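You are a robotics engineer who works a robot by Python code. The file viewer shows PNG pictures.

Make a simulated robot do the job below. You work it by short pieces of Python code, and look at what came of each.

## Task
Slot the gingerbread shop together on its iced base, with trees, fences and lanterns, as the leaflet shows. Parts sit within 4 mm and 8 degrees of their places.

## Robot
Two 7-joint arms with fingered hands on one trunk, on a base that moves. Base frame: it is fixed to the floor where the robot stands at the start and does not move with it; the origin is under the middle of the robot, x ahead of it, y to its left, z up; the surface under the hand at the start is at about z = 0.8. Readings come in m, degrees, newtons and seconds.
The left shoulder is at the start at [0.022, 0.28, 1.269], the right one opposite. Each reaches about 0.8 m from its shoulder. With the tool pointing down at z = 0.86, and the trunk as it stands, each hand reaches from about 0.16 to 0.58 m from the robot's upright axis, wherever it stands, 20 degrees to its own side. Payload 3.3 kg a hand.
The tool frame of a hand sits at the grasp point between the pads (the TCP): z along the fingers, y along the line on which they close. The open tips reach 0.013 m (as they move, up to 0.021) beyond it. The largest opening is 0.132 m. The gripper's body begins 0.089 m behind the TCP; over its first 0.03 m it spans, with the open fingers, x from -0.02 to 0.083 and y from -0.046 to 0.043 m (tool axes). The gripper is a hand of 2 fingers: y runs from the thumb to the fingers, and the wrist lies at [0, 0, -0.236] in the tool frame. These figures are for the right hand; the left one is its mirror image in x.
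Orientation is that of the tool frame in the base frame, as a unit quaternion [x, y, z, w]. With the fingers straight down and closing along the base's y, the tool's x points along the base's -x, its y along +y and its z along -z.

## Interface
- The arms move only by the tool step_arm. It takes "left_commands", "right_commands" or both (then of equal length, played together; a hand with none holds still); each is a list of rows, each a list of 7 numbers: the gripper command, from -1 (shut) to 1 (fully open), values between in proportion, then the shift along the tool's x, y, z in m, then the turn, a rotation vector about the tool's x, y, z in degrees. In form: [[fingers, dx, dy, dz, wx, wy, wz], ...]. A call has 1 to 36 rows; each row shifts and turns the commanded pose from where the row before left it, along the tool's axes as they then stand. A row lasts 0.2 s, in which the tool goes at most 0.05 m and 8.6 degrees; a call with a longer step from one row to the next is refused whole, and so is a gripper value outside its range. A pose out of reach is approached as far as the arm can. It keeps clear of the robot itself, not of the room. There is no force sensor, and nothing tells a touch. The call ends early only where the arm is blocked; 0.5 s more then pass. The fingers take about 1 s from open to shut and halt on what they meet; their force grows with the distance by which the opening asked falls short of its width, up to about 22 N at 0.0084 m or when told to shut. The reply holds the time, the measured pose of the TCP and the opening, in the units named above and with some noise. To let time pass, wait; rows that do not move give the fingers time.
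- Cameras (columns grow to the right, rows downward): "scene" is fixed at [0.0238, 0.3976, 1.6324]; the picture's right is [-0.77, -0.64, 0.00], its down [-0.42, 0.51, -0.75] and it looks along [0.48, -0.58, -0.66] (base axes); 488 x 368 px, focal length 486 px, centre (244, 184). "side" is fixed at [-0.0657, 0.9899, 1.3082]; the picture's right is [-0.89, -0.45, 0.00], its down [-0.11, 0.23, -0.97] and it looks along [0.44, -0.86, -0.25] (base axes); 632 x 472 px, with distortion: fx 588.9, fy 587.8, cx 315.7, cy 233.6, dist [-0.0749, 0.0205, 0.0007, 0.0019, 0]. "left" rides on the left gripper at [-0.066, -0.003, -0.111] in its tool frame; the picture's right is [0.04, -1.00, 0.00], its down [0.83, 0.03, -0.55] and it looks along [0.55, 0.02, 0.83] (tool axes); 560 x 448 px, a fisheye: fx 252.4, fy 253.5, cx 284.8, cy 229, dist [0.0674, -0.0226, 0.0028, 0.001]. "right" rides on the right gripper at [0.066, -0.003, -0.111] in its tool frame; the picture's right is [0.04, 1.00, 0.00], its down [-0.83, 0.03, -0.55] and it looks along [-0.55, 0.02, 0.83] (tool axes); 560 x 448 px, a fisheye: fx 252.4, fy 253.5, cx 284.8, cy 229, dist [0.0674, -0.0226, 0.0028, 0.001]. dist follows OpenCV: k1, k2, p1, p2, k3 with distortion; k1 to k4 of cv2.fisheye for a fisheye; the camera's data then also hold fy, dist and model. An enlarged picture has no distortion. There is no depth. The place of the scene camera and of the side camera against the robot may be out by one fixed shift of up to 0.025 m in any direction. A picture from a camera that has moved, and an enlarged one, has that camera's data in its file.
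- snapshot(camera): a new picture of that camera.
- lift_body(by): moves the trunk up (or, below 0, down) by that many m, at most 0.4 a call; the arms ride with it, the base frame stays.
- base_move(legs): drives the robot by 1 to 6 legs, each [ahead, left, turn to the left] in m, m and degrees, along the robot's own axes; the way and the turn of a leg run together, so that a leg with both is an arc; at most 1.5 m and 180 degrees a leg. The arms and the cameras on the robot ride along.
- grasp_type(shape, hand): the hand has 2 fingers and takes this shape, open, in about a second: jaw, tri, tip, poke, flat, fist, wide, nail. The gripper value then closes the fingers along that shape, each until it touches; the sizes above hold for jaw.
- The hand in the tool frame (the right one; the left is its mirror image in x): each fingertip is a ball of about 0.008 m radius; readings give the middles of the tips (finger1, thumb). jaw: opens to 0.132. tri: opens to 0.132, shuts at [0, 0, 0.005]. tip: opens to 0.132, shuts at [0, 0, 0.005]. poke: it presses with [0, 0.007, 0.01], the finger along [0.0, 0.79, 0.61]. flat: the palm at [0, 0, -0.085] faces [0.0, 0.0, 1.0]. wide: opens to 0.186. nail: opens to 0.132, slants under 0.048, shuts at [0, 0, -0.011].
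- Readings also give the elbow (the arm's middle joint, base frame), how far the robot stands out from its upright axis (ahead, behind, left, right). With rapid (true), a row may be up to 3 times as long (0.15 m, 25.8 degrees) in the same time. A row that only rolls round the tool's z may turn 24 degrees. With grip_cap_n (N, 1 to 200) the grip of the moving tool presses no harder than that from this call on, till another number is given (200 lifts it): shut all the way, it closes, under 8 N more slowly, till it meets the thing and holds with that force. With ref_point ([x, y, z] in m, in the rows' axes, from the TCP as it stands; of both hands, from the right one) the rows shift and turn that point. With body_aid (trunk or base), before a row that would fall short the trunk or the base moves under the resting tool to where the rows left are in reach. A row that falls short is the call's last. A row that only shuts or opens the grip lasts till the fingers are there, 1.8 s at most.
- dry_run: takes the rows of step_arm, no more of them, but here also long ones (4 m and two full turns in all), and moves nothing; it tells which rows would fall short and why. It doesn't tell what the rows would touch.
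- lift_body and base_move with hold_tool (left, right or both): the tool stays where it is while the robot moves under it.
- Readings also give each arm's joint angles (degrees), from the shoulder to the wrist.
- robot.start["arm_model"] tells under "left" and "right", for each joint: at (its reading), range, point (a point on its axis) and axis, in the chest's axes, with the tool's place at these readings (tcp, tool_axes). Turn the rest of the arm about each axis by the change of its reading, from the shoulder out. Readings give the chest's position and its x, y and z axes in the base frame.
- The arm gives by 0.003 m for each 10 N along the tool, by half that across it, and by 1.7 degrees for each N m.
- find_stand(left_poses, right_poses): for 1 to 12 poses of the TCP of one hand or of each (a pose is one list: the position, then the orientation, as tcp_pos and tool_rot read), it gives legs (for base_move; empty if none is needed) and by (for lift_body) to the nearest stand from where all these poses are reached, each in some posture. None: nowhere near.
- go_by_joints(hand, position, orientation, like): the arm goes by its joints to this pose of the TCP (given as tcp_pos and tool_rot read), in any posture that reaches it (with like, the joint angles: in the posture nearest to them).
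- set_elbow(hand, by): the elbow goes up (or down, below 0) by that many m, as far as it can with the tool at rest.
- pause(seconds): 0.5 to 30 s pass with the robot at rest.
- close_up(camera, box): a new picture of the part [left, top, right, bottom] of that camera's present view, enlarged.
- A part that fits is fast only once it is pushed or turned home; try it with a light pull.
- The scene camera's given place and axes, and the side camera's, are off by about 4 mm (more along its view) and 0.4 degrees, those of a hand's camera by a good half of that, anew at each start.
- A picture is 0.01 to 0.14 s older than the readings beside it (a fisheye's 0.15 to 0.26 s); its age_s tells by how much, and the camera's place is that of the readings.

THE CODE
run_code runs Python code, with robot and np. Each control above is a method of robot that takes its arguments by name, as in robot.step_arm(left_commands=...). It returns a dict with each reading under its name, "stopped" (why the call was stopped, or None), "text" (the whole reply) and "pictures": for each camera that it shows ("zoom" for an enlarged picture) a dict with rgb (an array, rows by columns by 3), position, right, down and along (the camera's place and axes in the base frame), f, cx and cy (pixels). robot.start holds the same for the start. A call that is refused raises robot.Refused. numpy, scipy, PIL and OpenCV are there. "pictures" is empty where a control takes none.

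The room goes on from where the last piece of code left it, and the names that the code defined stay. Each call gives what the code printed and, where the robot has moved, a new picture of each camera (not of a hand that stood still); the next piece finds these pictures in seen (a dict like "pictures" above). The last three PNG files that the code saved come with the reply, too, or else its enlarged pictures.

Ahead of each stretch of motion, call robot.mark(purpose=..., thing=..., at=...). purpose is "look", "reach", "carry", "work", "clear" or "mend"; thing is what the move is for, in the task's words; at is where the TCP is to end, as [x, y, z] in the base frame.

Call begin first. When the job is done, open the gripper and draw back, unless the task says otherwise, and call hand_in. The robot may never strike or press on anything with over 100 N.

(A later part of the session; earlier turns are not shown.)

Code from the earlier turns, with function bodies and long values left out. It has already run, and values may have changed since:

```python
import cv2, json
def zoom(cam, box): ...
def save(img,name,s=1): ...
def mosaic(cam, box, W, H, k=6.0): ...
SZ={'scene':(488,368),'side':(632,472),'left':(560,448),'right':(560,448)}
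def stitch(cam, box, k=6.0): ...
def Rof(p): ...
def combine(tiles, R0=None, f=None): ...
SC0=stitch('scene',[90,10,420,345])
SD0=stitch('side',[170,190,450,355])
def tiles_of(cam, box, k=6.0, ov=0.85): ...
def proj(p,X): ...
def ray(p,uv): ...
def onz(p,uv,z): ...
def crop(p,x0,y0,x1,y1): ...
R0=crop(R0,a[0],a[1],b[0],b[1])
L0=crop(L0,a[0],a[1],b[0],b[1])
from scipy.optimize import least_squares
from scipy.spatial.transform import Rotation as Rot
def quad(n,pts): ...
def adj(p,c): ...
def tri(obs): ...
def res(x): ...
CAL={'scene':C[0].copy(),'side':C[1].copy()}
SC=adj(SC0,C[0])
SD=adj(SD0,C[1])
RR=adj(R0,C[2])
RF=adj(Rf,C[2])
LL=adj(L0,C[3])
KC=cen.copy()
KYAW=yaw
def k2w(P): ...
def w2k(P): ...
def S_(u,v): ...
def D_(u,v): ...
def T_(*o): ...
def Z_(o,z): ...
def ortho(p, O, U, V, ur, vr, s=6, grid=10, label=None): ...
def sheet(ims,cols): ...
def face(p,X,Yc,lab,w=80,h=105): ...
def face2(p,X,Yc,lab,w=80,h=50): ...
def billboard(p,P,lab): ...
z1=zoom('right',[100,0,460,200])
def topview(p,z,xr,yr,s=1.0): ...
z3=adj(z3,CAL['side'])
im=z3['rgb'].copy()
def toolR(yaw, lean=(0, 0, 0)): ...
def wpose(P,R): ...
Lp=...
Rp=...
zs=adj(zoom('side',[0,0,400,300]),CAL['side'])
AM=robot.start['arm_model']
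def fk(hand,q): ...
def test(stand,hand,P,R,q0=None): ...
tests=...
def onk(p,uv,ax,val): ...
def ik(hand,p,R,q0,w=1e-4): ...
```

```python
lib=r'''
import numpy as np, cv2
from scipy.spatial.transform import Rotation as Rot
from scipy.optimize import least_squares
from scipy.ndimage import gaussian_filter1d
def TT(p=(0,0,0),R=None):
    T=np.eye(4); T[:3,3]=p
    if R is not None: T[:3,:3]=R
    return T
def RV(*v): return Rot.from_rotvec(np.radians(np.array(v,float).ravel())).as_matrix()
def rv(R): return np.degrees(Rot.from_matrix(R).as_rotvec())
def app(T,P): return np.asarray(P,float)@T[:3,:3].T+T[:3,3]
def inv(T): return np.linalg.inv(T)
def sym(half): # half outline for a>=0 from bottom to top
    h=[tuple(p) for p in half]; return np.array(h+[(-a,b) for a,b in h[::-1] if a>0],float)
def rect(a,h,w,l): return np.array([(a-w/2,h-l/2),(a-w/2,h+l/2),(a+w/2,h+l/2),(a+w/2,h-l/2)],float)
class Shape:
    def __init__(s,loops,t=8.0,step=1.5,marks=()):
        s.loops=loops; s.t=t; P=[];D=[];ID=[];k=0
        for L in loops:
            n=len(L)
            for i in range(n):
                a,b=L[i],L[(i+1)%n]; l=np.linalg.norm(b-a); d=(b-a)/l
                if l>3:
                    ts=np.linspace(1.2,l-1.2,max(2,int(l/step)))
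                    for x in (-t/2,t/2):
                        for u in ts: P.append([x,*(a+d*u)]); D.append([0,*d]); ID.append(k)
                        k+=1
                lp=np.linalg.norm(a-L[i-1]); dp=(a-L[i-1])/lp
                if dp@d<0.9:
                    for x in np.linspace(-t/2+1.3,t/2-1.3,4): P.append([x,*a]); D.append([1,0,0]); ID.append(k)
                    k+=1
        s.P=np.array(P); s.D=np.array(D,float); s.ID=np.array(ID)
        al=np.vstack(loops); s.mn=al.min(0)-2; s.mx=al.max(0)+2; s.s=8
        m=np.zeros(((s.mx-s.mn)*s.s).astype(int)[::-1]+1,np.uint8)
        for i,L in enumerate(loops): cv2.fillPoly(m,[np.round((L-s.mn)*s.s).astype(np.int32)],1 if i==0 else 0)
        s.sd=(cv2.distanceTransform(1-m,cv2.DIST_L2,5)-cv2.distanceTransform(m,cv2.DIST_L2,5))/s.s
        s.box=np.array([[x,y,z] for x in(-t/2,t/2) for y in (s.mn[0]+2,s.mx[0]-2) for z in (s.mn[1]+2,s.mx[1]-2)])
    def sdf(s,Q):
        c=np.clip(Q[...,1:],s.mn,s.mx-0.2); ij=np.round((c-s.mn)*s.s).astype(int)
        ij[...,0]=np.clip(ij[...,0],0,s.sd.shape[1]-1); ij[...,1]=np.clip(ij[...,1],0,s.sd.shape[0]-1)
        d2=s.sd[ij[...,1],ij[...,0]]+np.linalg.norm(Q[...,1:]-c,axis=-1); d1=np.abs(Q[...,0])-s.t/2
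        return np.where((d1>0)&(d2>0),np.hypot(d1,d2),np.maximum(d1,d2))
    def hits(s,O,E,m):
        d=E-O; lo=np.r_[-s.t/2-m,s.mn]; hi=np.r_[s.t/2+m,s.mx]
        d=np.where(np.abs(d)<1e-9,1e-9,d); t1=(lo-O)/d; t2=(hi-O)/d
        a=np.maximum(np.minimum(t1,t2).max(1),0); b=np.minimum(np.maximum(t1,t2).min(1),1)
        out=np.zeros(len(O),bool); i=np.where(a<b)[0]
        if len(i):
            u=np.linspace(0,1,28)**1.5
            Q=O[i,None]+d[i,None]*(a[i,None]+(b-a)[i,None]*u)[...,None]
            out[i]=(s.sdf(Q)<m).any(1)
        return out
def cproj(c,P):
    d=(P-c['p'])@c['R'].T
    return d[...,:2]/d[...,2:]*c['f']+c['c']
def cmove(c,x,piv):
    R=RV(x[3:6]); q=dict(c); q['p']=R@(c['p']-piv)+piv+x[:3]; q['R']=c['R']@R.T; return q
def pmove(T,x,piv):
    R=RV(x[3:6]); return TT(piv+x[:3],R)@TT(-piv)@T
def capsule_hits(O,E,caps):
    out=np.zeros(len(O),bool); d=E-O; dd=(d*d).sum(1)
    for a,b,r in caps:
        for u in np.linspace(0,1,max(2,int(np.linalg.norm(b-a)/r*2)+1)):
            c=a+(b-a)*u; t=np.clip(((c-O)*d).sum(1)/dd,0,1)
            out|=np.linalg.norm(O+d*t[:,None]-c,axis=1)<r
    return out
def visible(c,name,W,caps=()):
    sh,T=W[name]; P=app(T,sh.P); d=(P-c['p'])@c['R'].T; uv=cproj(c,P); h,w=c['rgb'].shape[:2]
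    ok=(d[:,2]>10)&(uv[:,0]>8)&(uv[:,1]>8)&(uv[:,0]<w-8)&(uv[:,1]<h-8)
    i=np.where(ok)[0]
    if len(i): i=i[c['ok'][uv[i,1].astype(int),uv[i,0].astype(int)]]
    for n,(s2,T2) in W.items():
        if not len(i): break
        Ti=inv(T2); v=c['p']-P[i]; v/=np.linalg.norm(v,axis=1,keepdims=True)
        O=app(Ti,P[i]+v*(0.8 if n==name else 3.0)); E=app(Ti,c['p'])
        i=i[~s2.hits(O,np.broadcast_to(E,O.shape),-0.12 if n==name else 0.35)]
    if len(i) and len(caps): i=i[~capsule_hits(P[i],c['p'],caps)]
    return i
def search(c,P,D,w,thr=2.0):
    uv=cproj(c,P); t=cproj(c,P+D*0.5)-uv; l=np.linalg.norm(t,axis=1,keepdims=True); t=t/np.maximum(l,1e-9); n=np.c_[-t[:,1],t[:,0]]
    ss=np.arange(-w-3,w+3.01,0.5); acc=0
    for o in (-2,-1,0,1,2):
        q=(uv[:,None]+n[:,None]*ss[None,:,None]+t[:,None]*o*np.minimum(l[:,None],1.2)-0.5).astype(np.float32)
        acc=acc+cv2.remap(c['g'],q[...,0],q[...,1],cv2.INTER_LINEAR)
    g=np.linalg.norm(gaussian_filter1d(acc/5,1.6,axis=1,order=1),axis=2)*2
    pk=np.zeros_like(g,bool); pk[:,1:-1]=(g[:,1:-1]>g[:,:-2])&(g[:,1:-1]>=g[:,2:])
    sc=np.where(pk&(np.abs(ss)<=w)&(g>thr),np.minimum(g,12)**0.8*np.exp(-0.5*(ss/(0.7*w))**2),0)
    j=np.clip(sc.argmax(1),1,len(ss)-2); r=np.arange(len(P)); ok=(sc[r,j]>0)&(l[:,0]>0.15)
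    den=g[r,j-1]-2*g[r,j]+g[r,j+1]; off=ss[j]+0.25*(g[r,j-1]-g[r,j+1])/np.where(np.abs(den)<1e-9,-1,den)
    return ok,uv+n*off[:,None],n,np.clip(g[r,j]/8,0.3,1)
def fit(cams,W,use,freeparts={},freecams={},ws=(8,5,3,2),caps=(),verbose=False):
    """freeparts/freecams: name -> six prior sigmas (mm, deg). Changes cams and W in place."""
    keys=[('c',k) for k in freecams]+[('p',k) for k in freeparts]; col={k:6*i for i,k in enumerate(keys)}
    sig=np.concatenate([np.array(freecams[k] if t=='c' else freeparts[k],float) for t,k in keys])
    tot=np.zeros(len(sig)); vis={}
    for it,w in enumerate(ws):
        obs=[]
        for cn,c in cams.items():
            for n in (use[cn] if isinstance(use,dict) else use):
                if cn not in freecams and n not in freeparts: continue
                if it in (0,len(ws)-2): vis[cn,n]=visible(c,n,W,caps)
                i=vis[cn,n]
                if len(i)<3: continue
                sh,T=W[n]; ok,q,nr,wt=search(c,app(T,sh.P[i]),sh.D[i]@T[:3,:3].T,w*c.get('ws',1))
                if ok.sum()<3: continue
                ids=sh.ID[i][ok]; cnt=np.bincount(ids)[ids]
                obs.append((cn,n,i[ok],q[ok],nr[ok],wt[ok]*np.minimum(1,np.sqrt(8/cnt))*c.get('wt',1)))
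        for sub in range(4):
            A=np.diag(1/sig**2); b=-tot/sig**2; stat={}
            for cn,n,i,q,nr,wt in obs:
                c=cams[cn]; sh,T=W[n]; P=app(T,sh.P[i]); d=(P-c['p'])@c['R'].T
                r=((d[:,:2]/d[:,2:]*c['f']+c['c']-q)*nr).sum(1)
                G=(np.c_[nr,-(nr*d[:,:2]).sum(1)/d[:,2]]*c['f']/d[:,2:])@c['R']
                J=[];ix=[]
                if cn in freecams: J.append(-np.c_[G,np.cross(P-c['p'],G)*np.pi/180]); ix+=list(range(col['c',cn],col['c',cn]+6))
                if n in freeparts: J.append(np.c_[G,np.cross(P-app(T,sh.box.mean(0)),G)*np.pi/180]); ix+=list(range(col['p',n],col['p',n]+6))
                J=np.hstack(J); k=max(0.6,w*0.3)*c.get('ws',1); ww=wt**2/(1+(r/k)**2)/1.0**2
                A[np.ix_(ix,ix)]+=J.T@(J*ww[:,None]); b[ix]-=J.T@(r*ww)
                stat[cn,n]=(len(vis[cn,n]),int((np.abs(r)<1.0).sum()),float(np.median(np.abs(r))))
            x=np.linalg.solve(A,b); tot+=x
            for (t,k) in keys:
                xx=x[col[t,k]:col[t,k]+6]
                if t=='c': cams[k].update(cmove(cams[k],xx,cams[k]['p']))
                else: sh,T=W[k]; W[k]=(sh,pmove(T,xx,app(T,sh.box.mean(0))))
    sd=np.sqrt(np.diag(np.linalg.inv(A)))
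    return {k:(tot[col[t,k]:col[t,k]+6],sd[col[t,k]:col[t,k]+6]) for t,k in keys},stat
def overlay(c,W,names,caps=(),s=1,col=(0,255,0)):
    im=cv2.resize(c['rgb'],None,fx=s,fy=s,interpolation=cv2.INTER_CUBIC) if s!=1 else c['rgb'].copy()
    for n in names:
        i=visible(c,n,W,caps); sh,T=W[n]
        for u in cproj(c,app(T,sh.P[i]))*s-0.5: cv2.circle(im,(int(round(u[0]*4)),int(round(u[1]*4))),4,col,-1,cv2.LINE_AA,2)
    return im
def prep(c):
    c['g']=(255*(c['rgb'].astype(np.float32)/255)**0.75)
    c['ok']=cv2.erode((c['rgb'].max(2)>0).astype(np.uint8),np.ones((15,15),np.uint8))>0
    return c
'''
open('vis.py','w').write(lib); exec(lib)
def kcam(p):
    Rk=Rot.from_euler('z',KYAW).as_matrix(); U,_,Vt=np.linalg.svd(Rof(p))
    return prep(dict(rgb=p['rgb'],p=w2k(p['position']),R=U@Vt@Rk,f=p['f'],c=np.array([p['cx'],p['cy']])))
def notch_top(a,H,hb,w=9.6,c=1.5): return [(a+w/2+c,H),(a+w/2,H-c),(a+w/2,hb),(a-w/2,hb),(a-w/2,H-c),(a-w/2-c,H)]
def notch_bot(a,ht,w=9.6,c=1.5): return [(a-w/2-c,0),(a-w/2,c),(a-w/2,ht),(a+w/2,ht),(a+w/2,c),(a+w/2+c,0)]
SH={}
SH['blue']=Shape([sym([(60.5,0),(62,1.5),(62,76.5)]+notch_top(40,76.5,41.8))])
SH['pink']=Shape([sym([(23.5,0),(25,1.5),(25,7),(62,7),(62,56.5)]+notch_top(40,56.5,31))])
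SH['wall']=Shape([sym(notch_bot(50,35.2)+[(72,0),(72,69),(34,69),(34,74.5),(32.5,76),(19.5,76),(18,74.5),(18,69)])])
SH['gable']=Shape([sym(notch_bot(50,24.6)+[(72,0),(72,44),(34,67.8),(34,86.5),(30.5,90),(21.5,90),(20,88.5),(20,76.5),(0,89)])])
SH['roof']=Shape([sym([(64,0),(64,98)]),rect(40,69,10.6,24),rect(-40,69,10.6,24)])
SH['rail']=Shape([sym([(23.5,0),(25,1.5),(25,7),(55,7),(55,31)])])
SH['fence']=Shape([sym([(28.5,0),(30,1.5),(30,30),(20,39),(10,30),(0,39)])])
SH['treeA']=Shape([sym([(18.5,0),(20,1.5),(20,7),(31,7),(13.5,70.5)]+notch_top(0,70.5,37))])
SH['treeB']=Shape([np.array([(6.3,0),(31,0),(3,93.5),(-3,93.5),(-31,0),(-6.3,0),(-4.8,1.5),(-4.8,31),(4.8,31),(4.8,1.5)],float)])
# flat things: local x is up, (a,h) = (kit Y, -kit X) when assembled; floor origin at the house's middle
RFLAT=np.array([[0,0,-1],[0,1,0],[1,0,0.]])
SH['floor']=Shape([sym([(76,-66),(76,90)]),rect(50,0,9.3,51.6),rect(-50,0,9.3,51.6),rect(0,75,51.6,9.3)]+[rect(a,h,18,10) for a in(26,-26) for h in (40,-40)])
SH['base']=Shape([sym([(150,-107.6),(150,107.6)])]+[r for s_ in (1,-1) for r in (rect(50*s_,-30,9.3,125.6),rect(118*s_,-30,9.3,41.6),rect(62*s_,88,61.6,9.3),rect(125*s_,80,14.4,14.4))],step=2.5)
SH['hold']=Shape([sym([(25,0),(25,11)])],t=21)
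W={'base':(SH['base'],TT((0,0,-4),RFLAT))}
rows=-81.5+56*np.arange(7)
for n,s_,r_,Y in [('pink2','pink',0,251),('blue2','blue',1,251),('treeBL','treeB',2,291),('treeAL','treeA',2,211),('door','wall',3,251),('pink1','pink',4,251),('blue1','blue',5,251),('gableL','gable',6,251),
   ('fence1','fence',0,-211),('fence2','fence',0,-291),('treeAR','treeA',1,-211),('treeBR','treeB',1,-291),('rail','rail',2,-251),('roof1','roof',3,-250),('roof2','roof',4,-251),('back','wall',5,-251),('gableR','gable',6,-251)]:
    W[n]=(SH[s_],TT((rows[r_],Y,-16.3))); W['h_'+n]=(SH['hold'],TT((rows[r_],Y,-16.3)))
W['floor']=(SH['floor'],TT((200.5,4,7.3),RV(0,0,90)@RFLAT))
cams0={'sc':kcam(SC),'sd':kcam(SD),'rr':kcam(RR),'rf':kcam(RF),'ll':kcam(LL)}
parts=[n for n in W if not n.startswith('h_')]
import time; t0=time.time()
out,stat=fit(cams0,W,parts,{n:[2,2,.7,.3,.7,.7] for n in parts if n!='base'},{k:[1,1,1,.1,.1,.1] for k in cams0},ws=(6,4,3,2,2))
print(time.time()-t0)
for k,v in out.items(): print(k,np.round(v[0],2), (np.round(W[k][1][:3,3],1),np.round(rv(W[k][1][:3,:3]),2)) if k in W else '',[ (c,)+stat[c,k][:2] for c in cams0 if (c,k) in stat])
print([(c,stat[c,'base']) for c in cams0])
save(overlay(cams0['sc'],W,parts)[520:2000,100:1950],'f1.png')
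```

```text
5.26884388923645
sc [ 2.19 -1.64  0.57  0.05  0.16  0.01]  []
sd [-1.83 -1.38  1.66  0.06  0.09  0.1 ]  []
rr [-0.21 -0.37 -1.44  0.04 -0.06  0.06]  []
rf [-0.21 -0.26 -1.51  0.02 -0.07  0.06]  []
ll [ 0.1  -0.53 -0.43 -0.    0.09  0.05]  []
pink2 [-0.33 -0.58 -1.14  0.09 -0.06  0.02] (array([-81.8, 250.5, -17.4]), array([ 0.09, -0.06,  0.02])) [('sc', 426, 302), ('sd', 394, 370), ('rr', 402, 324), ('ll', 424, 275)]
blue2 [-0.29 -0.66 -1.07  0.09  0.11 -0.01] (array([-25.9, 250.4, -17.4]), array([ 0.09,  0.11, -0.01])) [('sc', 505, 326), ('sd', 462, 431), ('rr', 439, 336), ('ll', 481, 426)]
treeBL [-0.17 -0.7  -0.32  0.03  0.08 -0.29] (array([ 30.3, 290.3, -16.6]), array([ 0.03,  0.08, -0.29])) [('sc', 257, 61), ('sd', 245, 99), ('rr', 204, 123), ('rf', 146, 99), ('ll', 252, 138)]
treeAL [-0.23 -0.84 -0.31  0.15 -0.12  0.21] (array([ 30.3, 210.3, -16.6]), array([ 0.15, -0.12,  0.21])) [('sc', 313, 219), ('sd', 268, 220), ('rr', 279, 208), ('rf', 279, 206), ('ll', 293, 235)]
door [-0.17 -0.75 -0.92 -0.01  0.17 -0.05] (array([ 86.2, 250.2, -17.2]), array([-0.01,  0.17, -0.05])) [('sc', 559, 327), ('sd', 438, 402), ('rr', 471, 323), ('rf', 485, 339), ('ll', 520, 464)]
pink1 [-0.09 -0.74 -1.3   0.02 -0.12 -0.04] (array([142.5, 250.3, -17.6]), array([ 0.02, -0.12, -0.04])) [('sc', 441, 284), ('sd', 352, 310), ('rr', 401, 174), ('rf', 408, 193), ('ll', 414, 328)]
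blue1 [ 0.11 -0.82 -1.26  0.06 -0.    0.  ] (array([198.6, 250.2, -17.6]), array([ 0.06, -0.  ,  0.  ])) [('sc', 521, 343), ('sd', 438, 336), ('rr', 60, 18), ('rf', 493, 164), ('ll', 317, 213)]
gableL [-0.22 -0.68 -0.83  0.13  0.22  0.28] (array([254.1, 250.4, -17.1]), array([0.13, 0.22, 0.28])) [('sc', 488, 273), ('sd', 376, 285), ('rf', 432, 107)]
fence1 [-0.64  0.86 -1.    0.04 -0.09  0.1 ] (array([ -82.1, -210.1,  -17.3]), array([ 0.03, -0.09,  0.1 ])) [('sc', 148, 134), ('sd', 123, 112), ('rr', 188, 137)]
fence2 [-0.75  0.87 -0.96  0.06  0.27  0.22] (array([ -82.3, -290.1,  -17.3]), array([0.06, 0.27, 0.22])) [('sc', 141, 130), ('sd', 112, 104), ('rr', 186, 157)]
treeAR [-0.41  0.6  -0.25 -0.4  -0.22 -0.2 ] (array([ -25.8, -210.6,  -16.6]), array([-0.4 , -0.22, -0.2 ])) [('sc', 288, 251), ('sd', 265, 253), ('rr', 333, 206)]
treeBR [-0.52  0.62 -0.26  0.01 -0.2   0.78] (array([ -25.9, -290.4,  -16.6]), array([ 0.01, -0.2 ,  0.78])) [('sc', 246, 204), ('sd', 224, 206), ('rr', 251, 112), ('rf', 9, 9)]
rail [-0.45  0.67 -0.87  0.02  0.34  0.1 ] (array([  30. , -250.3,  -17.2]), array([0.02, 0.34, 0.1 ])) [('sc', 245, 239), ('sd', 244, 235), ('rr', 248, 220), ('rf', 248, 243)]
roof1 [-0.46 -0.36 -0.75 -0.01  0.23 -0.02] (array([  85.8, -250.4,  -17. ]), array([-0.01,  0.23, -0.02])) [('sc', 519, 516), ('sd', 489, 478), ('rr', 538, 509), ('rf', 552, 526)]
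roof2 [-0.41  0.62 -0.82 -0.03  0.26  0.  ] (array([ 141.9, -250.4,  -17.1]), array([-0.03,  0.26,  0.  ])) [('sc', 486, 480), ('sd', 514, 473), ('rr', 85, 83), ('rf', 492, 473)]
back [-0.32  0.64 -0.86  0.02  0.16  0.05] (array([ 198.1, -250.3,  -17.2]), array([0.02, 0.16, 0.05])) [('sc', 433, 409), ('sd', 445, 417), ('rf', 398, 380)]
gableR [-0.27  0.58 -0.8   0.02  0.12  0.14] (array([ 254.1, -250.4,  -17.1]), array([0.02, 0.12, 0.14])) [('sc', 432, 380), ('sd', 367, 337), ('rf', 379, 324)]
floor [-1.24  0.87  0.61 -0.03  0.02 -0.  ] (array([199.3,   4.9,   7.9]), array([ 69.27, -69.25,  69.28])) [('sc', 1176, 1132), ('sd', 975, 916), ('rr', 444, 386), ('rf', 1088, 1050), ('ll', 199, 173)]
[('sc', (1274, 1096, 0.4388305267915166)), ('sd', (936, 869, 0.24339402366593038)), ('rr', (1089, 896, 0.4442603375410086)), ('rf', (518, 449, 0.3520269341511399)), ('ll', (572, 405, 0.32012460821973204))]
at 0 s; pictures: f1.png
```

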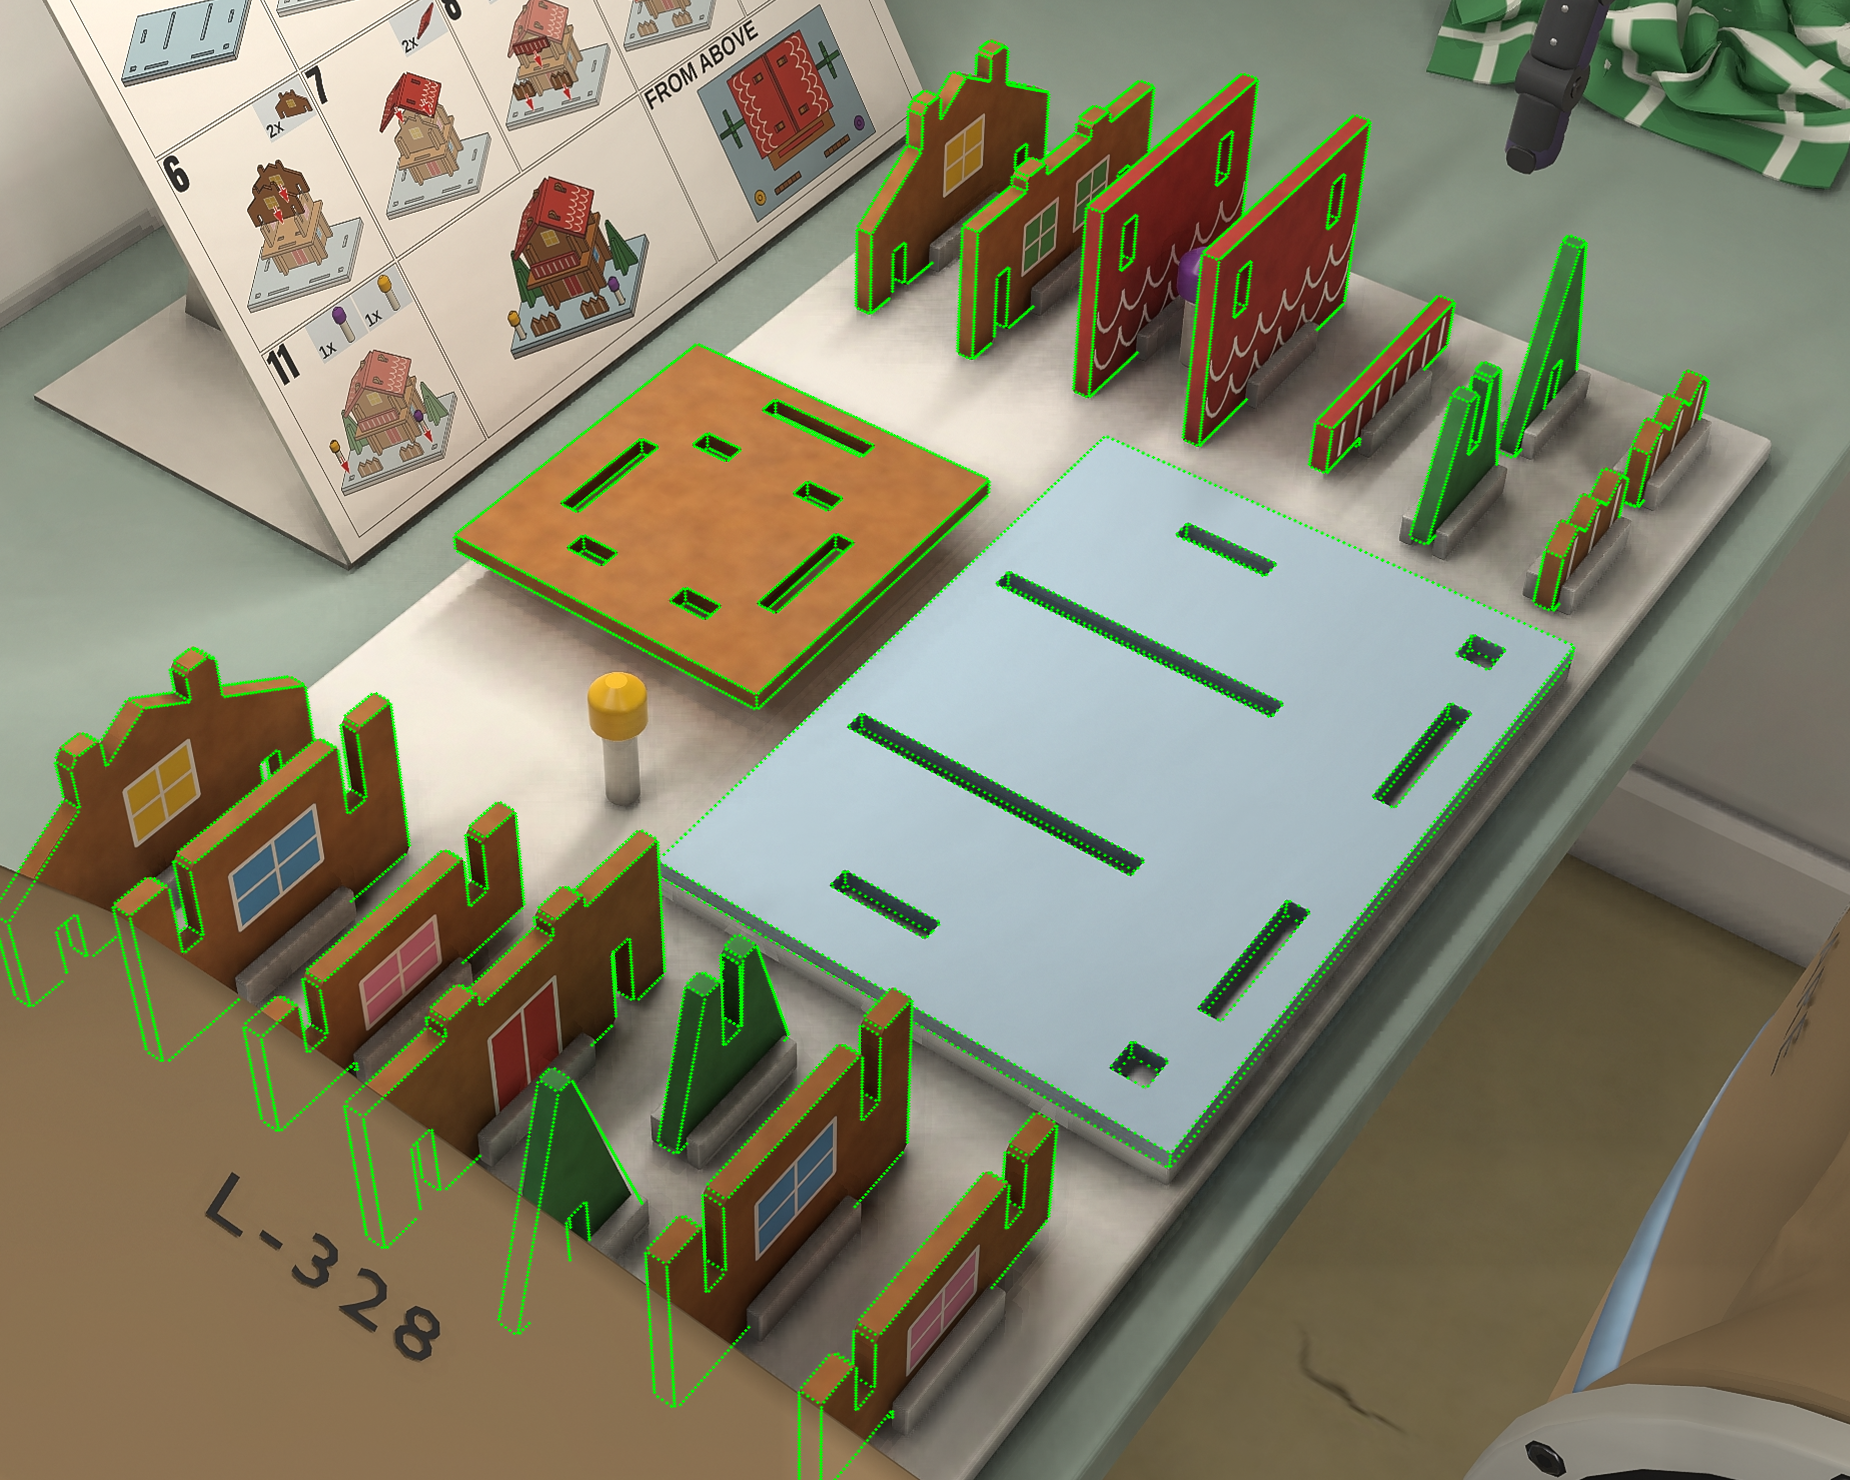

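```python
PAR=dict(t=8.,bW=62.,bH=76.5,bN=41.8,nw=9.6,pH=56.5,pN=31.,pT=7.,pTw=25.,wN=35.2,wW=72.,wH=69.,wT=76.,wt0=18.,wt1=34.,gN=24.6,gE=44.,gA=89.,gT=90.,g0=20.,g1=34.,
 rW=64.,rH=98.,rhw=10.6,rhl=24.,rhh=69.,rlW=55.,rlH=31.,rlT=7.,fW=30.,fV=30.,fP=39.,aW=31.,aT=7.,aw=13.5,aH=70.5,aN=37.,BW=31.,Bw=3.,BH=93.5,BN=31.,
 flW=76.,fl0=66.,fl1=90.,sw=9.3,fsl=51.6,fr=75.,hw=18.,hl=10.,baW=150.,baD=107.6,hx=30.,wsl=125.6,tY=118.,tsl=41.6,fY=62.,fX=88.,fel=61.6,lY=125.,lX=80.,lw=14.4,tb=8.)
def loops_of(p):
    g=type('o',(),p); sl=(g.gA-g.gE)/g.wW; nw=g.nw
    return dict(blue=[sym([(g.bW-1.5,0),(g.bW,1.5),(g.bW,g.bH)]+notch_top(40,g.bH,g.bN,nw))],
    pink=[sym([(g.pTw-1.5,0),(g.pTw,1.5),(g.pTw,g.pT),(g.bW,g.pT),(g.bW,g.pH)]+notch_top(40,g.pH,g.pN,nw))],
    wall=[sym(notch_bot(50,g.wN,nw)+[(g.wW,0),(g.wW,g.wH),(g.wt1,g.wH),(g.wt1,g.wT-1.5),(g.wt1-1.5,g.wT),(g.wt0+1.5,g.wT),(g.wt0,g.wT-1.5),(g.wt0,g.wH)])],
    gable=[sym(notch_bot(50,g.gN,nw)+[(g.wW,0),(g.wW,g.gE),(g.g1,g.gA-sl*g.g1),(g.g1,g.gT-3.5),(g.g1-3.5,g.gT),(g.g0+1.5,g.gT),(g.g0,g.gT-1.5),(g.g0,g.gA-sl*g.g0),(0,g.gA)])],
    roof=[sym([(g.rW,0),(g.rW,g.rH)]),rect(40,g.rhh,g.rhw,g.rhl),rect(-40,g.rhh,g.rhw,g.rhl)],
    rail=[sym([(g.pTw-1.5,0),(g.pTw,1.5),(g.pTw,g.rlT),(g.rlW,g.rlT),(g.rlW,g.rlH)])],
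    fence=[sym([(g.fW-1.5,0),(g.fW,1.5),(g.fW,g.fV),(20,g.fP),(10,g.fV),(0,g.fP)])],
    treeA=[sym([(18.5,0),(20,1.5),(20,g.aT),(g.aW,g.aT),(g.aw,g.aH)]+notch_top(0,g.aH,g.aN,nw))],
    treeB=[np.array([(nw/2+1.5,0),(g.BW,0),(g.Bw,g.BH),(-g.Bw,g.BH),(-g.BW,0),(-nw/2-1.5,0),(-nw/2,1.5),(-nw/2,g.BN),(nw/2,g.BN),(nw/2,1.5)],float)],
    floor=[sym([(g.flW,-g.fl0),(g.flW,g.fl1)]),rect(50,0,g.sw,g.fsl),rect(-50,0,g.sw,g.fsl),rect(0,g.fr,g.fsl,g.sw)]+[rect(a,h,g.hw,g.hl) for a in(26,-26) for h in (40,-40)],
    base=[sym([(g.baW,-g.baD),(g.baW,g.baD)])]+[r for s_ in (1,-1) for r in (rect(50*s_,-g.hx,g.sw,g.wsl),rect(g.tY*s_,-g.hx,g.sw,g.tsl),rect(g.fY*s_,g.fX,g.fel,g.sw),rect(g.lY*s_,g.lX,g.lw,g.lw))])
KIND={n:[k for k,v in SH.items() if v is W[n][0]][0] for n in W}
def rebuild():
    for k,L in loops_of(PAR).items(): SH[k]=Shape(L,t=PAR['tb'] if k=='base' else PAR['t'],step=2.5 if k=='base' else 1.5)
    for n in W: W[n]=(SH[KIND[n]],W[n][1])
def dP(k,key):
    sh=SH[k]; p2=dict(PAR); p2[key]+=0.01; L2=loops_of(p2)[k]
    A=np.vstack(sh.loops); B=np.vstack([np.roll(L,-1,0) for L in sh.loops]); dA=(np.vstack(L2)-A)/0.01; dB=(np.vstack([np.roll(L,-1,0) for L in L2])-B)/0.01
    if not hasattr(sh,'seg'):
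        q=sh.P[:,None,1:]-A; d=B-A; u=np.clip((q*d).sum(2)/(d*d).sum(1),0,1); e=np.linalg.norm(q-u[...,None]*d,axis=2); j=e.argmin(1); sh.seg=(j,u[np.arange(len(j)),j])
    j,u=sh.seg; o=np.zeros_like(sh.P); o[:,1:]=dA[j]*(1-u[:,None])+dB[j]*u[:,None]
    if key==('tb' if k=='base' else 't'): o[:,0]=sh.P[:,0]/sh.t-(0.5 if k=='base' else 0)
    return o
def shapefit(cams,parts,keys,w):
    fp=[n for n in parts if n!='base']; ncol=6*(len(cams)+len(fp))+len(keys); A=np.zeros((ncol,ncol)); b=np.zeros(ncol)
    dPs={k:np.stack([dP(k,key) for key in keys],2) for k in set(KIND[n] for n in parts)}; allr=[]
    for ci,(cn,c) in enumerate(cams.items()):
        for n in parts:
            i=visible(c,n,W)
            if len(i)<5: continue
            sh,T=W[n]; ok,q,nr,wt=search(c,app(T,sh.P[i]),sh.D[i]@T[:3,:3].T,w); i,q,nr,wt=i[ok],q[ok],nr[ok],wt[ok]
            if len(i)<5: continue
            P=app(T,sh.P[i]); d=(P-c['p'])@c['R'].T; r=((d[:,:2]/d[:,2:]*c['f']+c['c']-q)*nr).sum(1); allr.append(r)
            G=(np.c_[nr,-(nr*d[:,:2]).sum(1)/d[:,2]]*c['f']/d[:,2:])@c['R']; J=np.zeros((len(i),ncol))
            J[:,6*ci:6*ci+6]=-np.c_[G,np.cross(P-c['p'],G)*np.pi/180]
            if n!='base': o=6*(len(cams)+fp.index(n)); J[:,o:o+6]=np.c_[G,np.cross(P-app(T,sh.box.mean(0)),G)*np.pi/180]
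            J[:,-len(keys):]=np.einsum('ni,nik->nk',G@T[:3,:3],dPs[KIND[n]][i])
            ww=wt**2/(1+(r/(0.4*w))**2); A+=J.T@(J*ww[:,None]); b-=J.T@(r*ww)
    sig=np.r_[np.tile([3,3,3,.3,.3,.3],len(cams)),np.tile([1,1,.3,.2,.5,.5],len(fp)),np.ones(len(keys))]
    x=np.linalg.solve(A+np.diag(1/sig**2),b)
    for ci,c in enumerate(cams.values()): c.update(cmove(c,x[6*ci:6*ci+6],c['p']))
    for j,n in enumerate(fp): sh,T=W[n]; o=6*(len(cams)+j); W[n]=(sh,pmove(T,x[o:o+6],app(T,sh.box.mean(0))))
    for k,v in zip(keys,x[-len(keys):]): PAR[k]+=v
    rebuild(); W['base']=(SH['base'],TT((0,0,-PAR['tb']/2),RFLAT))
    return np.median(np.abs(np.concatenate(allr)))
PAR.update(BH=94.,aH=71.,BW=30.5)
for n in parts:
    if n not in('base','floor'): W[n][1][2,3]=-17.2
rebuild()
keys=[k for k in PAR if k not in('baW',)]
for w in (6,5,4,3,3,2,2,2): print(shapefit(cams0,parts,keys,w),end=' ')
print({k:round(v,2) for k,v in PAR.items()})
for n in parts: print(n,np.round(W[n][1][:3,3],2),np.round(rv(W[n][1][:3,:3]),2))
for k,c in cams0.items(): print(k,c['p'])
```

```text
0.41815385967500207 0.19424162805075804 0.18544024229050238 0.17957282066350233 0.17592559754847537 0.17147843539718827 0.16536983102562436 0.16362695395949012 {'t': np.float64(7.67), 'bW': np.float64(61.71), 'bH': np.float64(76.84), 'bN': np.float64(42.11), 'nw': np.float64(9.79), 'pH': np.float64(56.57), 'pN': np.float64(30.72), 'pT': np.float64(7.18), 'pTw': np.float64(25.21), 'wN': np.float64(36.0), 'wW': np.float64(71.77), 'wH': np.float64(69.56), 'wT': np.float64(76.64), 'wt0': np.float64(18.17), 'wt1': np.float64(33.9), 'gN': np.float64(25.07), 'gE': np.float64(44.85), 'gA': np.float64(89.44), 'gT': np.float64(90.94), 'g0': np.float64(20.26), 'g1': np.float64(33.8), 'rW': np.float64(63.9), 'rH': np.float64(98.73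), 'rhw': np.float64(10.61), 'rhl': np.float64(24.23), 'rhh': np.float64(69.56), 'rlW': np.float64(54.86), 'rlH': np.float64(31.18), 'rlT': np.float64(7.1), 'fW': np.float64(29.78), 'fV': np.float64(29.68), 'fP': np.float64(39.7), 'aW': np.float64(30.93), 'aT': np.float64(8.38), 'aw': np.float64(13.94), 'aH': np.float64(70.98), 'aN': np.float64(38.13), 'BW': np.float64(29.23), 'Bw': np.float64(2.77), 'BH': np.float64(94.31), 'BN': np.float64(31.77), 'flW': np.float64(75.91), 'fl0': np.float64(65.94), 'fl1': np.float64(89.7), 'sw': np.float64(9.53), 'fsl': np.float64(51.73), 'fr': np.float64(75.03), 'hw': np.float64(18.12), 'hl': np.float64(10.1), 'baW': 150.0, 'baD': np.float64(107.95), 'hx': np.float64(30.03), 'wsl': np.float64(125.76), 'tY': np.float64(118.08), 'tsl': np.float64(41.69), 'fY': np.float64(61.99), 'fX': np.float64(88.03), 'fel': np.float64(61.68), 'lY': np.float64(125.04), 'lX': np.float64(80.04), 'lw': np.float64(14.6), 'tb': np.float64(7.76)}
base [ 0.    0.   -3.88] [ -0. -90.  -0.]
pink2 [-82.05 250.15 -17.51] [ 0.03  0.02 -0.  ]
blue2 [-25.99 250.2  -17.56] [ 0.06 -0.   -0.01]
treeBL [ 30.08 290.2  -17.29] [ 0.02 -0.01  0.07]
treeAL [ 30.02 210.18 -17.07] [0.05 0.04 0.05]
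door [ 86.13 250.22 -17.49] [ 0.01 -0.03 -0.  ]
pink1 [142.09 250.28 -17.36] [ 0.    0.02 -0.04]
blue1 [198.17 250.29 -17.45] [0.03 0.01 0.02]
gableL [254.27 250.35 -17.47] [ 0.08 -0.06  0.06]
fence1 [ -82.14 -209.93  -17.72] [0.31 0.21 0.03]
fence2 [ -82.2  -290.    -17.72] [0.19 0.32 0.07]
treeAR [ -25.9  -210.26  -17.11] [-0.14 -0.06 -0.03]
treeBR [ -26.05 -290.06  -17.43] [ 0.23  0.16 -0.23]
rail [  29.93 -250.12  -17.31] [-0.04  0.41  0.02]
roof1 [  86.14 -250.22  -17.61] [-0.04 -0.05 -0.05]
roof2 [ 142.22 -250.18  -17.64] [-0.01 -0.05 -0.03]
back [ 198.19 -250.06  -17.53] [ 0.01 -0.04  0.01]
gableR [ 254.31 -250.13  -17.56] [ 0.   -0.06  0.07]
floor [199.16   5.03   8.25] [ 69.26 -69.28  69.33]
sc [-362.8975  686.5519  780.2656]
sd [-415.9449 1285.1047  460.2781]
rr [-165.2946 -105.3964  404.5343]
rf [-165.0232 -105.4912  404.5412]
ll [129.4093 528.8325 409.0903]
at 0 s; pictures: none, as the robot has not moved
```

```python
Q0={'left':[95,5,-105,80,-75,15,0],'right':[95,5,-105,80,-75,15,0]}
def ikm(stand,hand,P,R,marg=5):
    Xs,Ys,zc,hd=stand; Rh=RV(0,0,hd)
    p=Rh.T@np.array([(P[0]-Xs)/1000,(P[1]-Ys)/1000,KC[2]+P[2]/1000-zc])-[0.0063,0,0]; R=Rh.T@R
    rg=np.array(AM[hand]['range']); best=None
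    for j7 in (0,100,-100):
        q0=np.array(Q0[hand],float); q0[6]=j7; w=1e-4
        def f(q):
            pp,Rr,_,_=fk(hand,q); return np.r_[pp-p,0.3*Rot.from_matrix(Rr@R.T).as_rotvec(),w*np.radians(q-q0)]
        def J(q):
            pp,Rr,pts,axs=fk(hand,q); return np.r_[np.cross(axs,pp-pts).T,0.3*axs.T,w*np.eye(7)]*np.pi/180
        lo=rg[:,0]+marg; lo[3]=20
        s=least_squares(f,q0,J,bounds=(lo,rg[:,1]-marg),max_nfev=40); e=np.linalg.norm(s.fun[:6])*1000
        if best is None or e<best[1]: best=(s.x,e)
        if e<1: break
    return best
tests=[('left',[254,251,58],toolR(90)),('left',[254,251,90],toolR(90)),('left',[-82,251,27],toolR(90)),('left',[-26,251,47],toolR(90)),('left',[30,-50,57],toolR(180)),('left',[30,-50,130],toolR(180)),('left',[-10,0,57],toolR(90)),('left',[199,-7,5],toolR(180)),('left',[199,-7,100],toolR(180)),
('right',[254,-251,58],toolR(90)),('right',[254,-251,58],toolR(90,(15,0,0))),('right',[70,0,57],toolR(90)),('right',[70,0,57],toolR(90,(15,0,0))),('right',[70,0,190],toolR(90,(15,0,0)))]
for Ys in (-20,-50,-80):
  for zc in (1.269,1.22,1.17):
    print(Ys,zc,[round(ikm((-258,Ys,zc,0),*t)[1]) for t in tests])
for t in tests: print(t[0],t[1],np.round(ikm((-258,-50,1.22,0),*t)[0]))
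print(robot.find_stand(left_poses=[wpose(t[1],t[2]) for t in tests if t[0]=='left' and t[1][0]!=199],right_poses=[wpose(t[1],t[2]) for t in tests[10:11]+tests[12:]])['text'])
print(robot.find_stand(left_poses=[wpose(t[1],t[2]) for t in tests if t[0]=='left'])['text'])
print(robot.find_stand(right_poses=[wpose(t[1],t[2]) for t in tests if t[0]=='right'])['text'])
```

```text
-20 1.269 [0, 0, 12, 0, 0, 0, 0, 28, 16, 0, 0, 0, 0, 0]
-20 1.22 [0, 0, 40, 10, 0, 0, 0, 20, 14, 0, 0, 0, 0, 0]
-20 1.17 [0, 0, 61, 25, 0, 0, 0, 16, 14, 0, 0, 0, 0, 0]
-50 1.269 [0, 0, 11, 0, 0, 0, 0, 13, 0, 0, 0, 14, 0, 0]
-50 1.22 [0, 0, 40, 10, 0, 0, 0, 5, 0, 0, 0, 12, 0, 0]
-50 1.17 [0, 0, 61, 24, 0, 0, 0, 0, 0, 0, 0, 11, 0, 0]
-80 1.269 [0, 0, 7, 0, 0, 0, 0, 0, 0, 0, 0, 34, 0, 0]
-80 1.22 [0, 0, 35, 6, 0, 0, 0, 0, 0, 0, 0, 33, 0, 0]
-80 1.17 [0, 0, 56, 21, 0, 0, 0, 0, 0, 0, 0, 31, 0, 0]
left [254, 251, 58] [  94.   15. -118.   42.  -74.   22.  -61.]
left [254, 251, 90] [  98.   15. -119.   45.  -76.   24.  -60.]
left [-82, 251, 27] [ 105.   43. -142.  139.  -52.  -17.   -7.]
left [-26, 251, 47] [ 115.   41. -142.  139.  -53.  -10.   -5.]
left [30, -50, 57] [  92.  -11. -101.   92.  -79.    2.  103.]
left [30, -50, 130] [105. -10. -97.  96. -79.  14. 107.]
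left [-10, 0, 57] [  94.   -4. -102.  113.  -77.   -1.   26.]
left [199, -7, 5] [  90.  -18. -130.   43.  -59.   28.   69.]
left [199, -7, 100] [  99.  -18. -116.   39.  -78.   27.   58.]
right [254, -251, 58] [  94.    1. -123.   39.  -71.   28.  -49.]
right [254, -251, 58] [  93.   15. -116.   50.  -62.   30.  -49.]
right [70, 0, 57] [  91.  -18. -100.   72.  -79.    4.    0.]
right [70, 0, 57] [ 88.  -5. -98.  87. -67.  -2.   1.]
right [70, 0, 190] [106.  -4. -89.  90. -74.  15.   9.]
legs: None
by: None
legs: [[0.15, -0.3, 0.0], [0.0, 0.0, -30.0]]
by: 0.1
legs: [[0.15, -0.225, 0.0], [0.0, 0.0, 15.0]]
by: -0.1
at 0 s; pictures: scene, side
```

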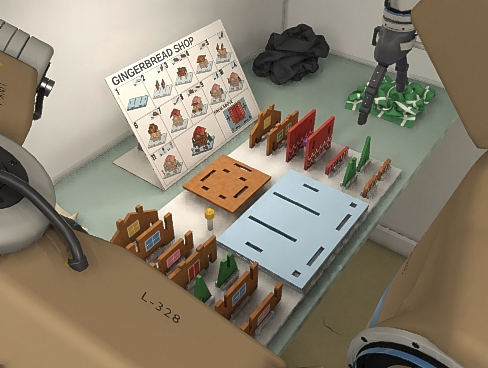

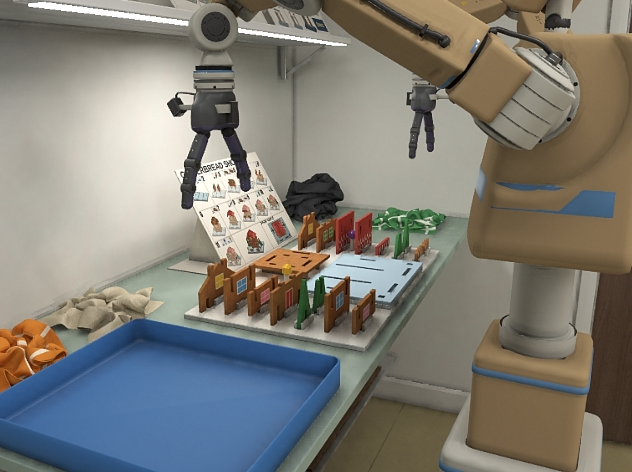

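```python
mot=r'''
ST=dict(robot.start); LOG=[]; CALOBS=[]
def upd(r):
    ST.update({k:v for k,v in r.items() if k!='pictures'})
    if r.get('stopped'): print('STOPPED:',r['stopped'])
    return r
def tcp_w(h): return TT(np.array(ST[h+'_tcp_pos'])*1000,Rot.from_quat(ST[h+'_tool_rot']).as_matrix())
def cam_w(p):
    U,_,Vt=np.linalg.svd(Rof(p)); return TT(np.array(p['position'])*1000,(U@Vt).T)
def camT(c): return TT(c['p'],c['R'].T)
TK=inv(TT(KC*1000,RV(0,0,np.degrees(KYAW))))   # base frame (mm) -> kit
XN={h:inv(tcp_w(h))@cam_w(robot.start['pictures'][h]) for h in('left','right')}
XN['left'][:3,3]=[-66,-3,-111]; XN['right'][:3,3]=[66,-3,-111]
EH={h:np.eye(4) for h in XN}
FIX={}
def kw(P): return app(inv(TK),P)/1000
def tcp_k(h): return TK@tcp_w(h)
def rawproj(p,P):
    d=(kw(P)-p['position'])@Rof(p).T
    if p.get('model')=='fisheye':
        r=np.hypot(d[:,0],d[:,1]); th=np.arctan2(r,d[:,2]); k=p['dist']; td=th*(1+k[0]*th**2+k[1]*th**4+k[2]*th**6+k[3]*th**8)
        return d[:,:2]/r[:,None]*td[:,None]*p['f']+[p['cx'],p['cy']],th
    return d[:,:2]/d[:,2:]*p['f']+[p['cx'],p['cy']],np.zeros(len(d))
def look(cam,centre,rad,k=None,f=None):
    """stitched pinhole picture of a ball (kit mm) seen by cam, posed in the kit frame"""
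    p=robot.snapshot(camera=cam)['pictures'][cam]; Tn=cam_w(p)
    T=FIX[cam] if cam in FIX else TK@Tn@EH[cam]
    z=np.array(centre,float)-T[:3,3]; dist=np.linalg.norm(z); z/=dist
    up=np.array([0,0,1.]) if abs(z[2])<0.75 else np.array([1.,0,0])
    x=np.cross(z,up); x/=np.linalg.norm(x); R=np.array([x,np.cross(z,x),z])
    tn=min(rad/dist,1.25)
    if f is None: f=min(p['f']*6,750/tn)
    if k is None: k=float(np.clip(f/p['f']*1.1,1.5,6))
    n=int(f*tn); g=np.linspace(-tn,tn,25); D=np.array([[a,b,1] for a in g for b in g])@R
    Dw=D@T[:3,:3]@Tn[:3,:3].T
    uv,th=rawproj(p,app(TK,Tn[:3,3]+Dw*100)); Wd,Ht=SZ[cam]; w,h=Wd/k,Ht/k
    uv=uv[(th<1.2)&(uv[:,0]>0)&(uv[:,0]<Wd)&(uv[:,1]>0)&(uv[:,1]<Ht)]
    lo=np.maximum(uv.min(0)-3,0); hi=np.minimum(uv.max(0)+3,[Wd,Ht])
    acc=np.zeros((2*n,2*n,3),np.float32); wt=np.zeros((2*n,2*n),np.float32); K0=np.array([[f,0,n-.5],[0,f,n-.5],[0,0,1]])
    ov=0.8 if cam in XN else 0.92
    for y in np.linspace(min(lo[1],Ht-h),max(min(lo[1],Ht-h),hi[1]-h),max(1,int(np.ceil((hi[1]-lo[1]-h)/(h*ov)))+1)):
        for x_ in np.linspace(min(lo[0],Wd-w),max(min(lo[0],Wd-w),hi[0]-w),max(1,int(np.ceil((hi[0]-lo[0]-w)/(w*ov)))+1)):
            if not ((uv[:,0]>x_-4)&(uv[:,0]<x_+w+4)&(uv[:,1]>y-4)&(uv[:,1]<y+h+4)).any(): continue
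            try: t=zoom(cam,[x_,y,min(x_+w,Wd),min(y+h,Ht)])
            except robot.Refused: continue
            if t['f']<0.45*f and cam in XN and t['f']<200: continue
            K=np.array([[t['f'],0,t['cx']-.5],[0,t['f'],t['cy']-.5],[0,0,1]])
            A=K0@R@T[:3,:3]@np.linalg.inv(K); hh,ww=t['rgb'].shape[:2]
            wm=np.clip(np.minimum.outer(np.minimum(np.arange(hh),np.arange(hh)[::-1]),np.minimum(np.arange(ww),np.arange(ww)[::-1])).astype(np.float32)-1,0,30)*(t['f']/f)**2
            m=cv2.warpPerspective(wm.astype(np.float32),A,(2*n,2*n))
            Ai=np.linalg.inv(A); gx=np.arange(2*n,dtype=np.float32); m*=(Ai[2,0]*gx[None]+Ai[2,1]*gx[:,None]+Ai[2,2])>0
            acc+=cv2.warpPerspective(t['rgb'].astype(np.float32),A,(2*n,2*n),flags=cv2.INTER_CUBIC,borderMode=cv2.BORDER_REPLICATE)*m[...,None]; wt+=m
    img=np.clip(acc/np.maximum(wt,1e-6)[...,None],0,255).astype(np.uint8)
    return prep(dict(rgb=img,p=T[:3,3].copy(),R=R,f=f,c=np.array([n,n],float),V=inv(TT(T[:3,3],R.T))@T,nom=Tn,cam=cam,tcp=tcp_w(cam) if cam in XN else None))
def realcam(c): return camT(c)@c['V']
def seen_tcp(c): return realcam(c)@inv(XN[c['cam']]@EH[c['cam']])
def hand_caps():
    o=[]
    for h in('left','right'):
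        T=tcp_k(h); g=ST[h+'_finger_gap']*500+8
        for s in(1,-1):
            mid=[0,s*(max(g,12)*0.7+14),-45]
            o+=[(app(T,[0,s*g,4]),app(T,mid),12.5),(app(T,mid),app(T,[0,s*25,-85]),14),(app(T,[0,s*24,-105]),app(T,[0,s*20,-140]),23)]
        o.append((app(T,[0,0,-165]),app(T,[0,0,-240]),40))
    return o
'''
open('mot.py','w').write(mot); exec(mot)
for cam,key,P in(('scene','sc',SC0),('side','sd',SD0)): FIX[cam]=camT(cams0[key])
goal=k2w([-262,-78,0]); print(goal)
a=np.radians(np.degrees(KYAW)); dx,dy=goal[0],goal[1]+0.0013
# an arc: way along the robot's own axes while it turns by a
M=np.array([[np.sin(a),-(1-np.cos(a))],[1-np.cos(a),np.sin(a)]])/a; leg=np.linalg.solve(M,[dx,dy]); print(leg)
robot.mark(purpose='reach',thing='first side wall with the blue window',at=list(map(float,k2w([190,202,295]))))
r=upd(robot.base_move(legs=[[float(leg[0])-0.004,float(leg[1]),float(np.degrees(KYAW))-0.1]])); print(r['text'])
print(w2k([*ST['robot x, y, heading'][:2],0]))
```

```text
[ 0.169  -0.3555  0.8265]
[ 0.1573 -0.3596]
time: 2.3
left_tcp_pos: [0.5978, -0.0497, 1.1225]
left_tool_rot: [-0.033, 0.999, 0.002, -0.002]
left_finger_gap: 0.1322
left_shape: jaw
left_fingertips: [[0.0003, 0.0747, 0.0053], [0.0, -0.0751, 0.0051]]
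left_joint angles: [126.5, 22.7, -121.2, 75.8, -83.8, 35.4, -134.2]
left_elbow: [0.3958, 0.0314, 1.4204]
right_tcp_pos: [0.5213, -0.7083, 1.1239]
right_tool_rot: [-0.032, 0.999, 0.001, -0.001]
right_finger_gap: 0.132
right_shape: jaw
right_fingertips: [[-0.0008, 0.0732, 0.0052], [-0.0003, -0.0735, 0.0046]]
right_joint angles: [-20.0, 142.0, 24.9, 117.1, -58.8, 38.3, 59.7]
right_elbow: [0.3246, -0.798, 1.4847]
trunk travel left (down, up): [-0.55, 0.211]
robot x, y, heading: [0.1644, -0.3575, 4.0]
stands out: [0.545, 0.307, 0.441, 0.53]
chest position: [0.1727, -0.3621, 1.2675]
chest axes: [[0.9977, 0.0666, -0.0153], [-0.0666, 0.9978, 0.0039], [0.0155, -0.0029, 0.9999]]
[-266.7187  -79.7105 -826.5145]
at 2 s; pictures: scene, right, left, side
```

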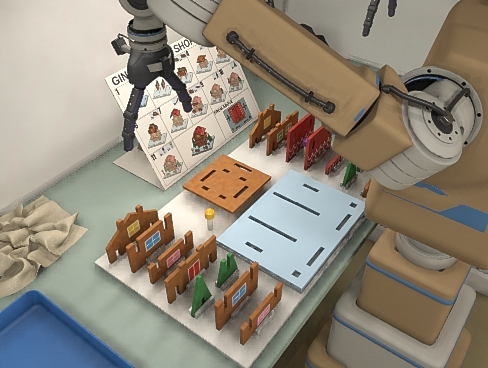

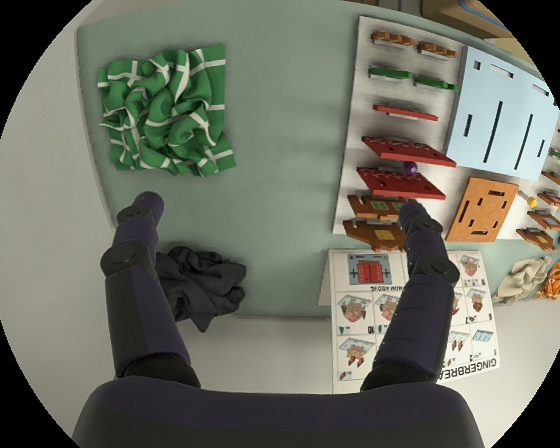

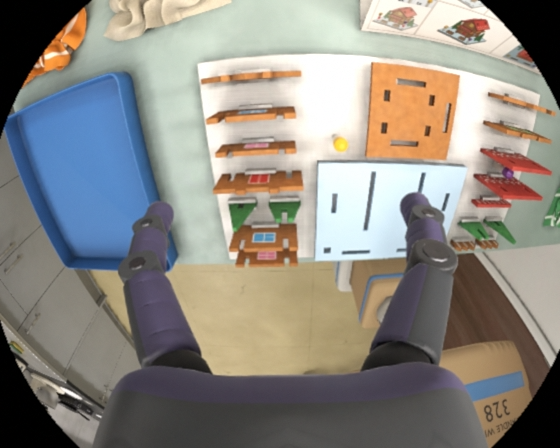

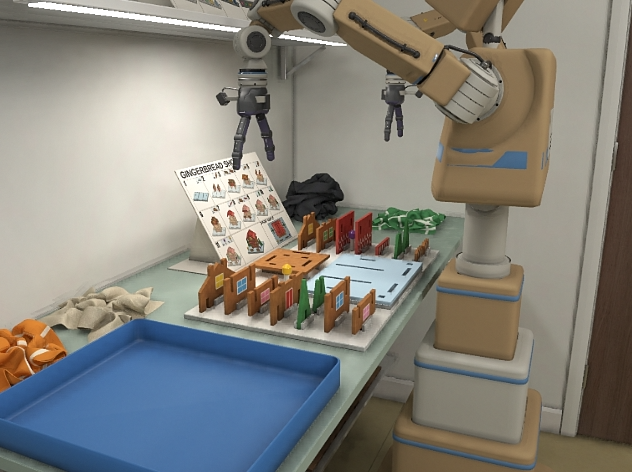

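```python
def static(): return [n for n in W if not n.startswith('h_') and n not in HELD.values()]
HELD={}
def locate(c,ws=(20,12,7,4,3,2,2),sig=(4,4,4,.6,.6,.6)):
    out,stat=fit({'c':c},W,static(),{}, {'c':sig},ws=ws,caps=hand_caps())
    nv=sum(s[0] for s in stat.values()); ni=sum(s[1] for s in stat.values())
    print(c['cam'],'cam shift',np.round(out['c'][0],2),'sd',np.round(out['c'][1],2),'inl',ni,'/',nv)
    return ni/max(nv,1)
for h,key in (('left','ll'),('right','rr')):
    c=cams0[key]; p=robot.start['pictures'][h]; Tn=cam_w(p); src={'ll':L0,'rr':R0}[key]
    V=TT((0,0,0),Rof(src)@Tn[:3,:3]); CALOBS.append(dict(h=h,stand=0,nom=Tn,real=camT(c)@V,tcp=TT(np.array(robot.start[h+'_tcp_pos'])*1000,Rot.from_quat(robot.start[h+'_tool_rot']).as_matrix())))
STAND=1
def record(c): CALOBS.append(dict(h=c['cam'],stand=STAND,nom=c['nom'],real=realcam(c),tcp=c['tcp']))
t0=time.time(); cl=look('left',[90,100,0],330,f=1000); cr=look('right',[90,-200,0],260,f=1200); print(time.time()-t0,cl['rgb'].shape)
locate(cl); locate(cr); record(cl); record(cr)
for o in CALOBS:
    D=inv(TK@o['nom'])@o['real']; print(o['h'],np.round(D[:3,3],2),np.round(rv(D[:3,:3]),2),np.round((inv(o['tcp'])@o['nom'])[:3,3],2))
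save(overlay(cl,W,static(),hand_caps()),'f1.png',0.8)
```

```text
39.402085304260254 (1468, 1468, 3)
left cam shift [-0.65  4.21  0.85 -0.09  0.13  0.18] sd [0.09 0.08 0.07 0.01 0.01 0.  ] inl 5936 / 6826
right cam shift [-1.89  8.1  -2.64 -0.14  0.12 -0.05] sd [0.09 0.07 0.07 0.01 0.01 0.  ] inl 5435 / 6030
left [ 1.25  1.05 -1.47] [-0.05  0.15 -0.32] [ -66.78   -2.47 -111.83]
right [-0.22 -2.92  2.2 ] [ 0.07  0.04 -0.02] [  65.    -3.9 -110.3]
left [-4.18  1.15 -0.23] [-0.13  0.18 -0.1 ] [ -65.52   -2.4  -112.27]
right [ 8.16 -2.76  1.38] [ 0.13 -0.14 -0.03] [  66.45   -4.44 -109.68]
at 2 s; pictures: f1.png
```

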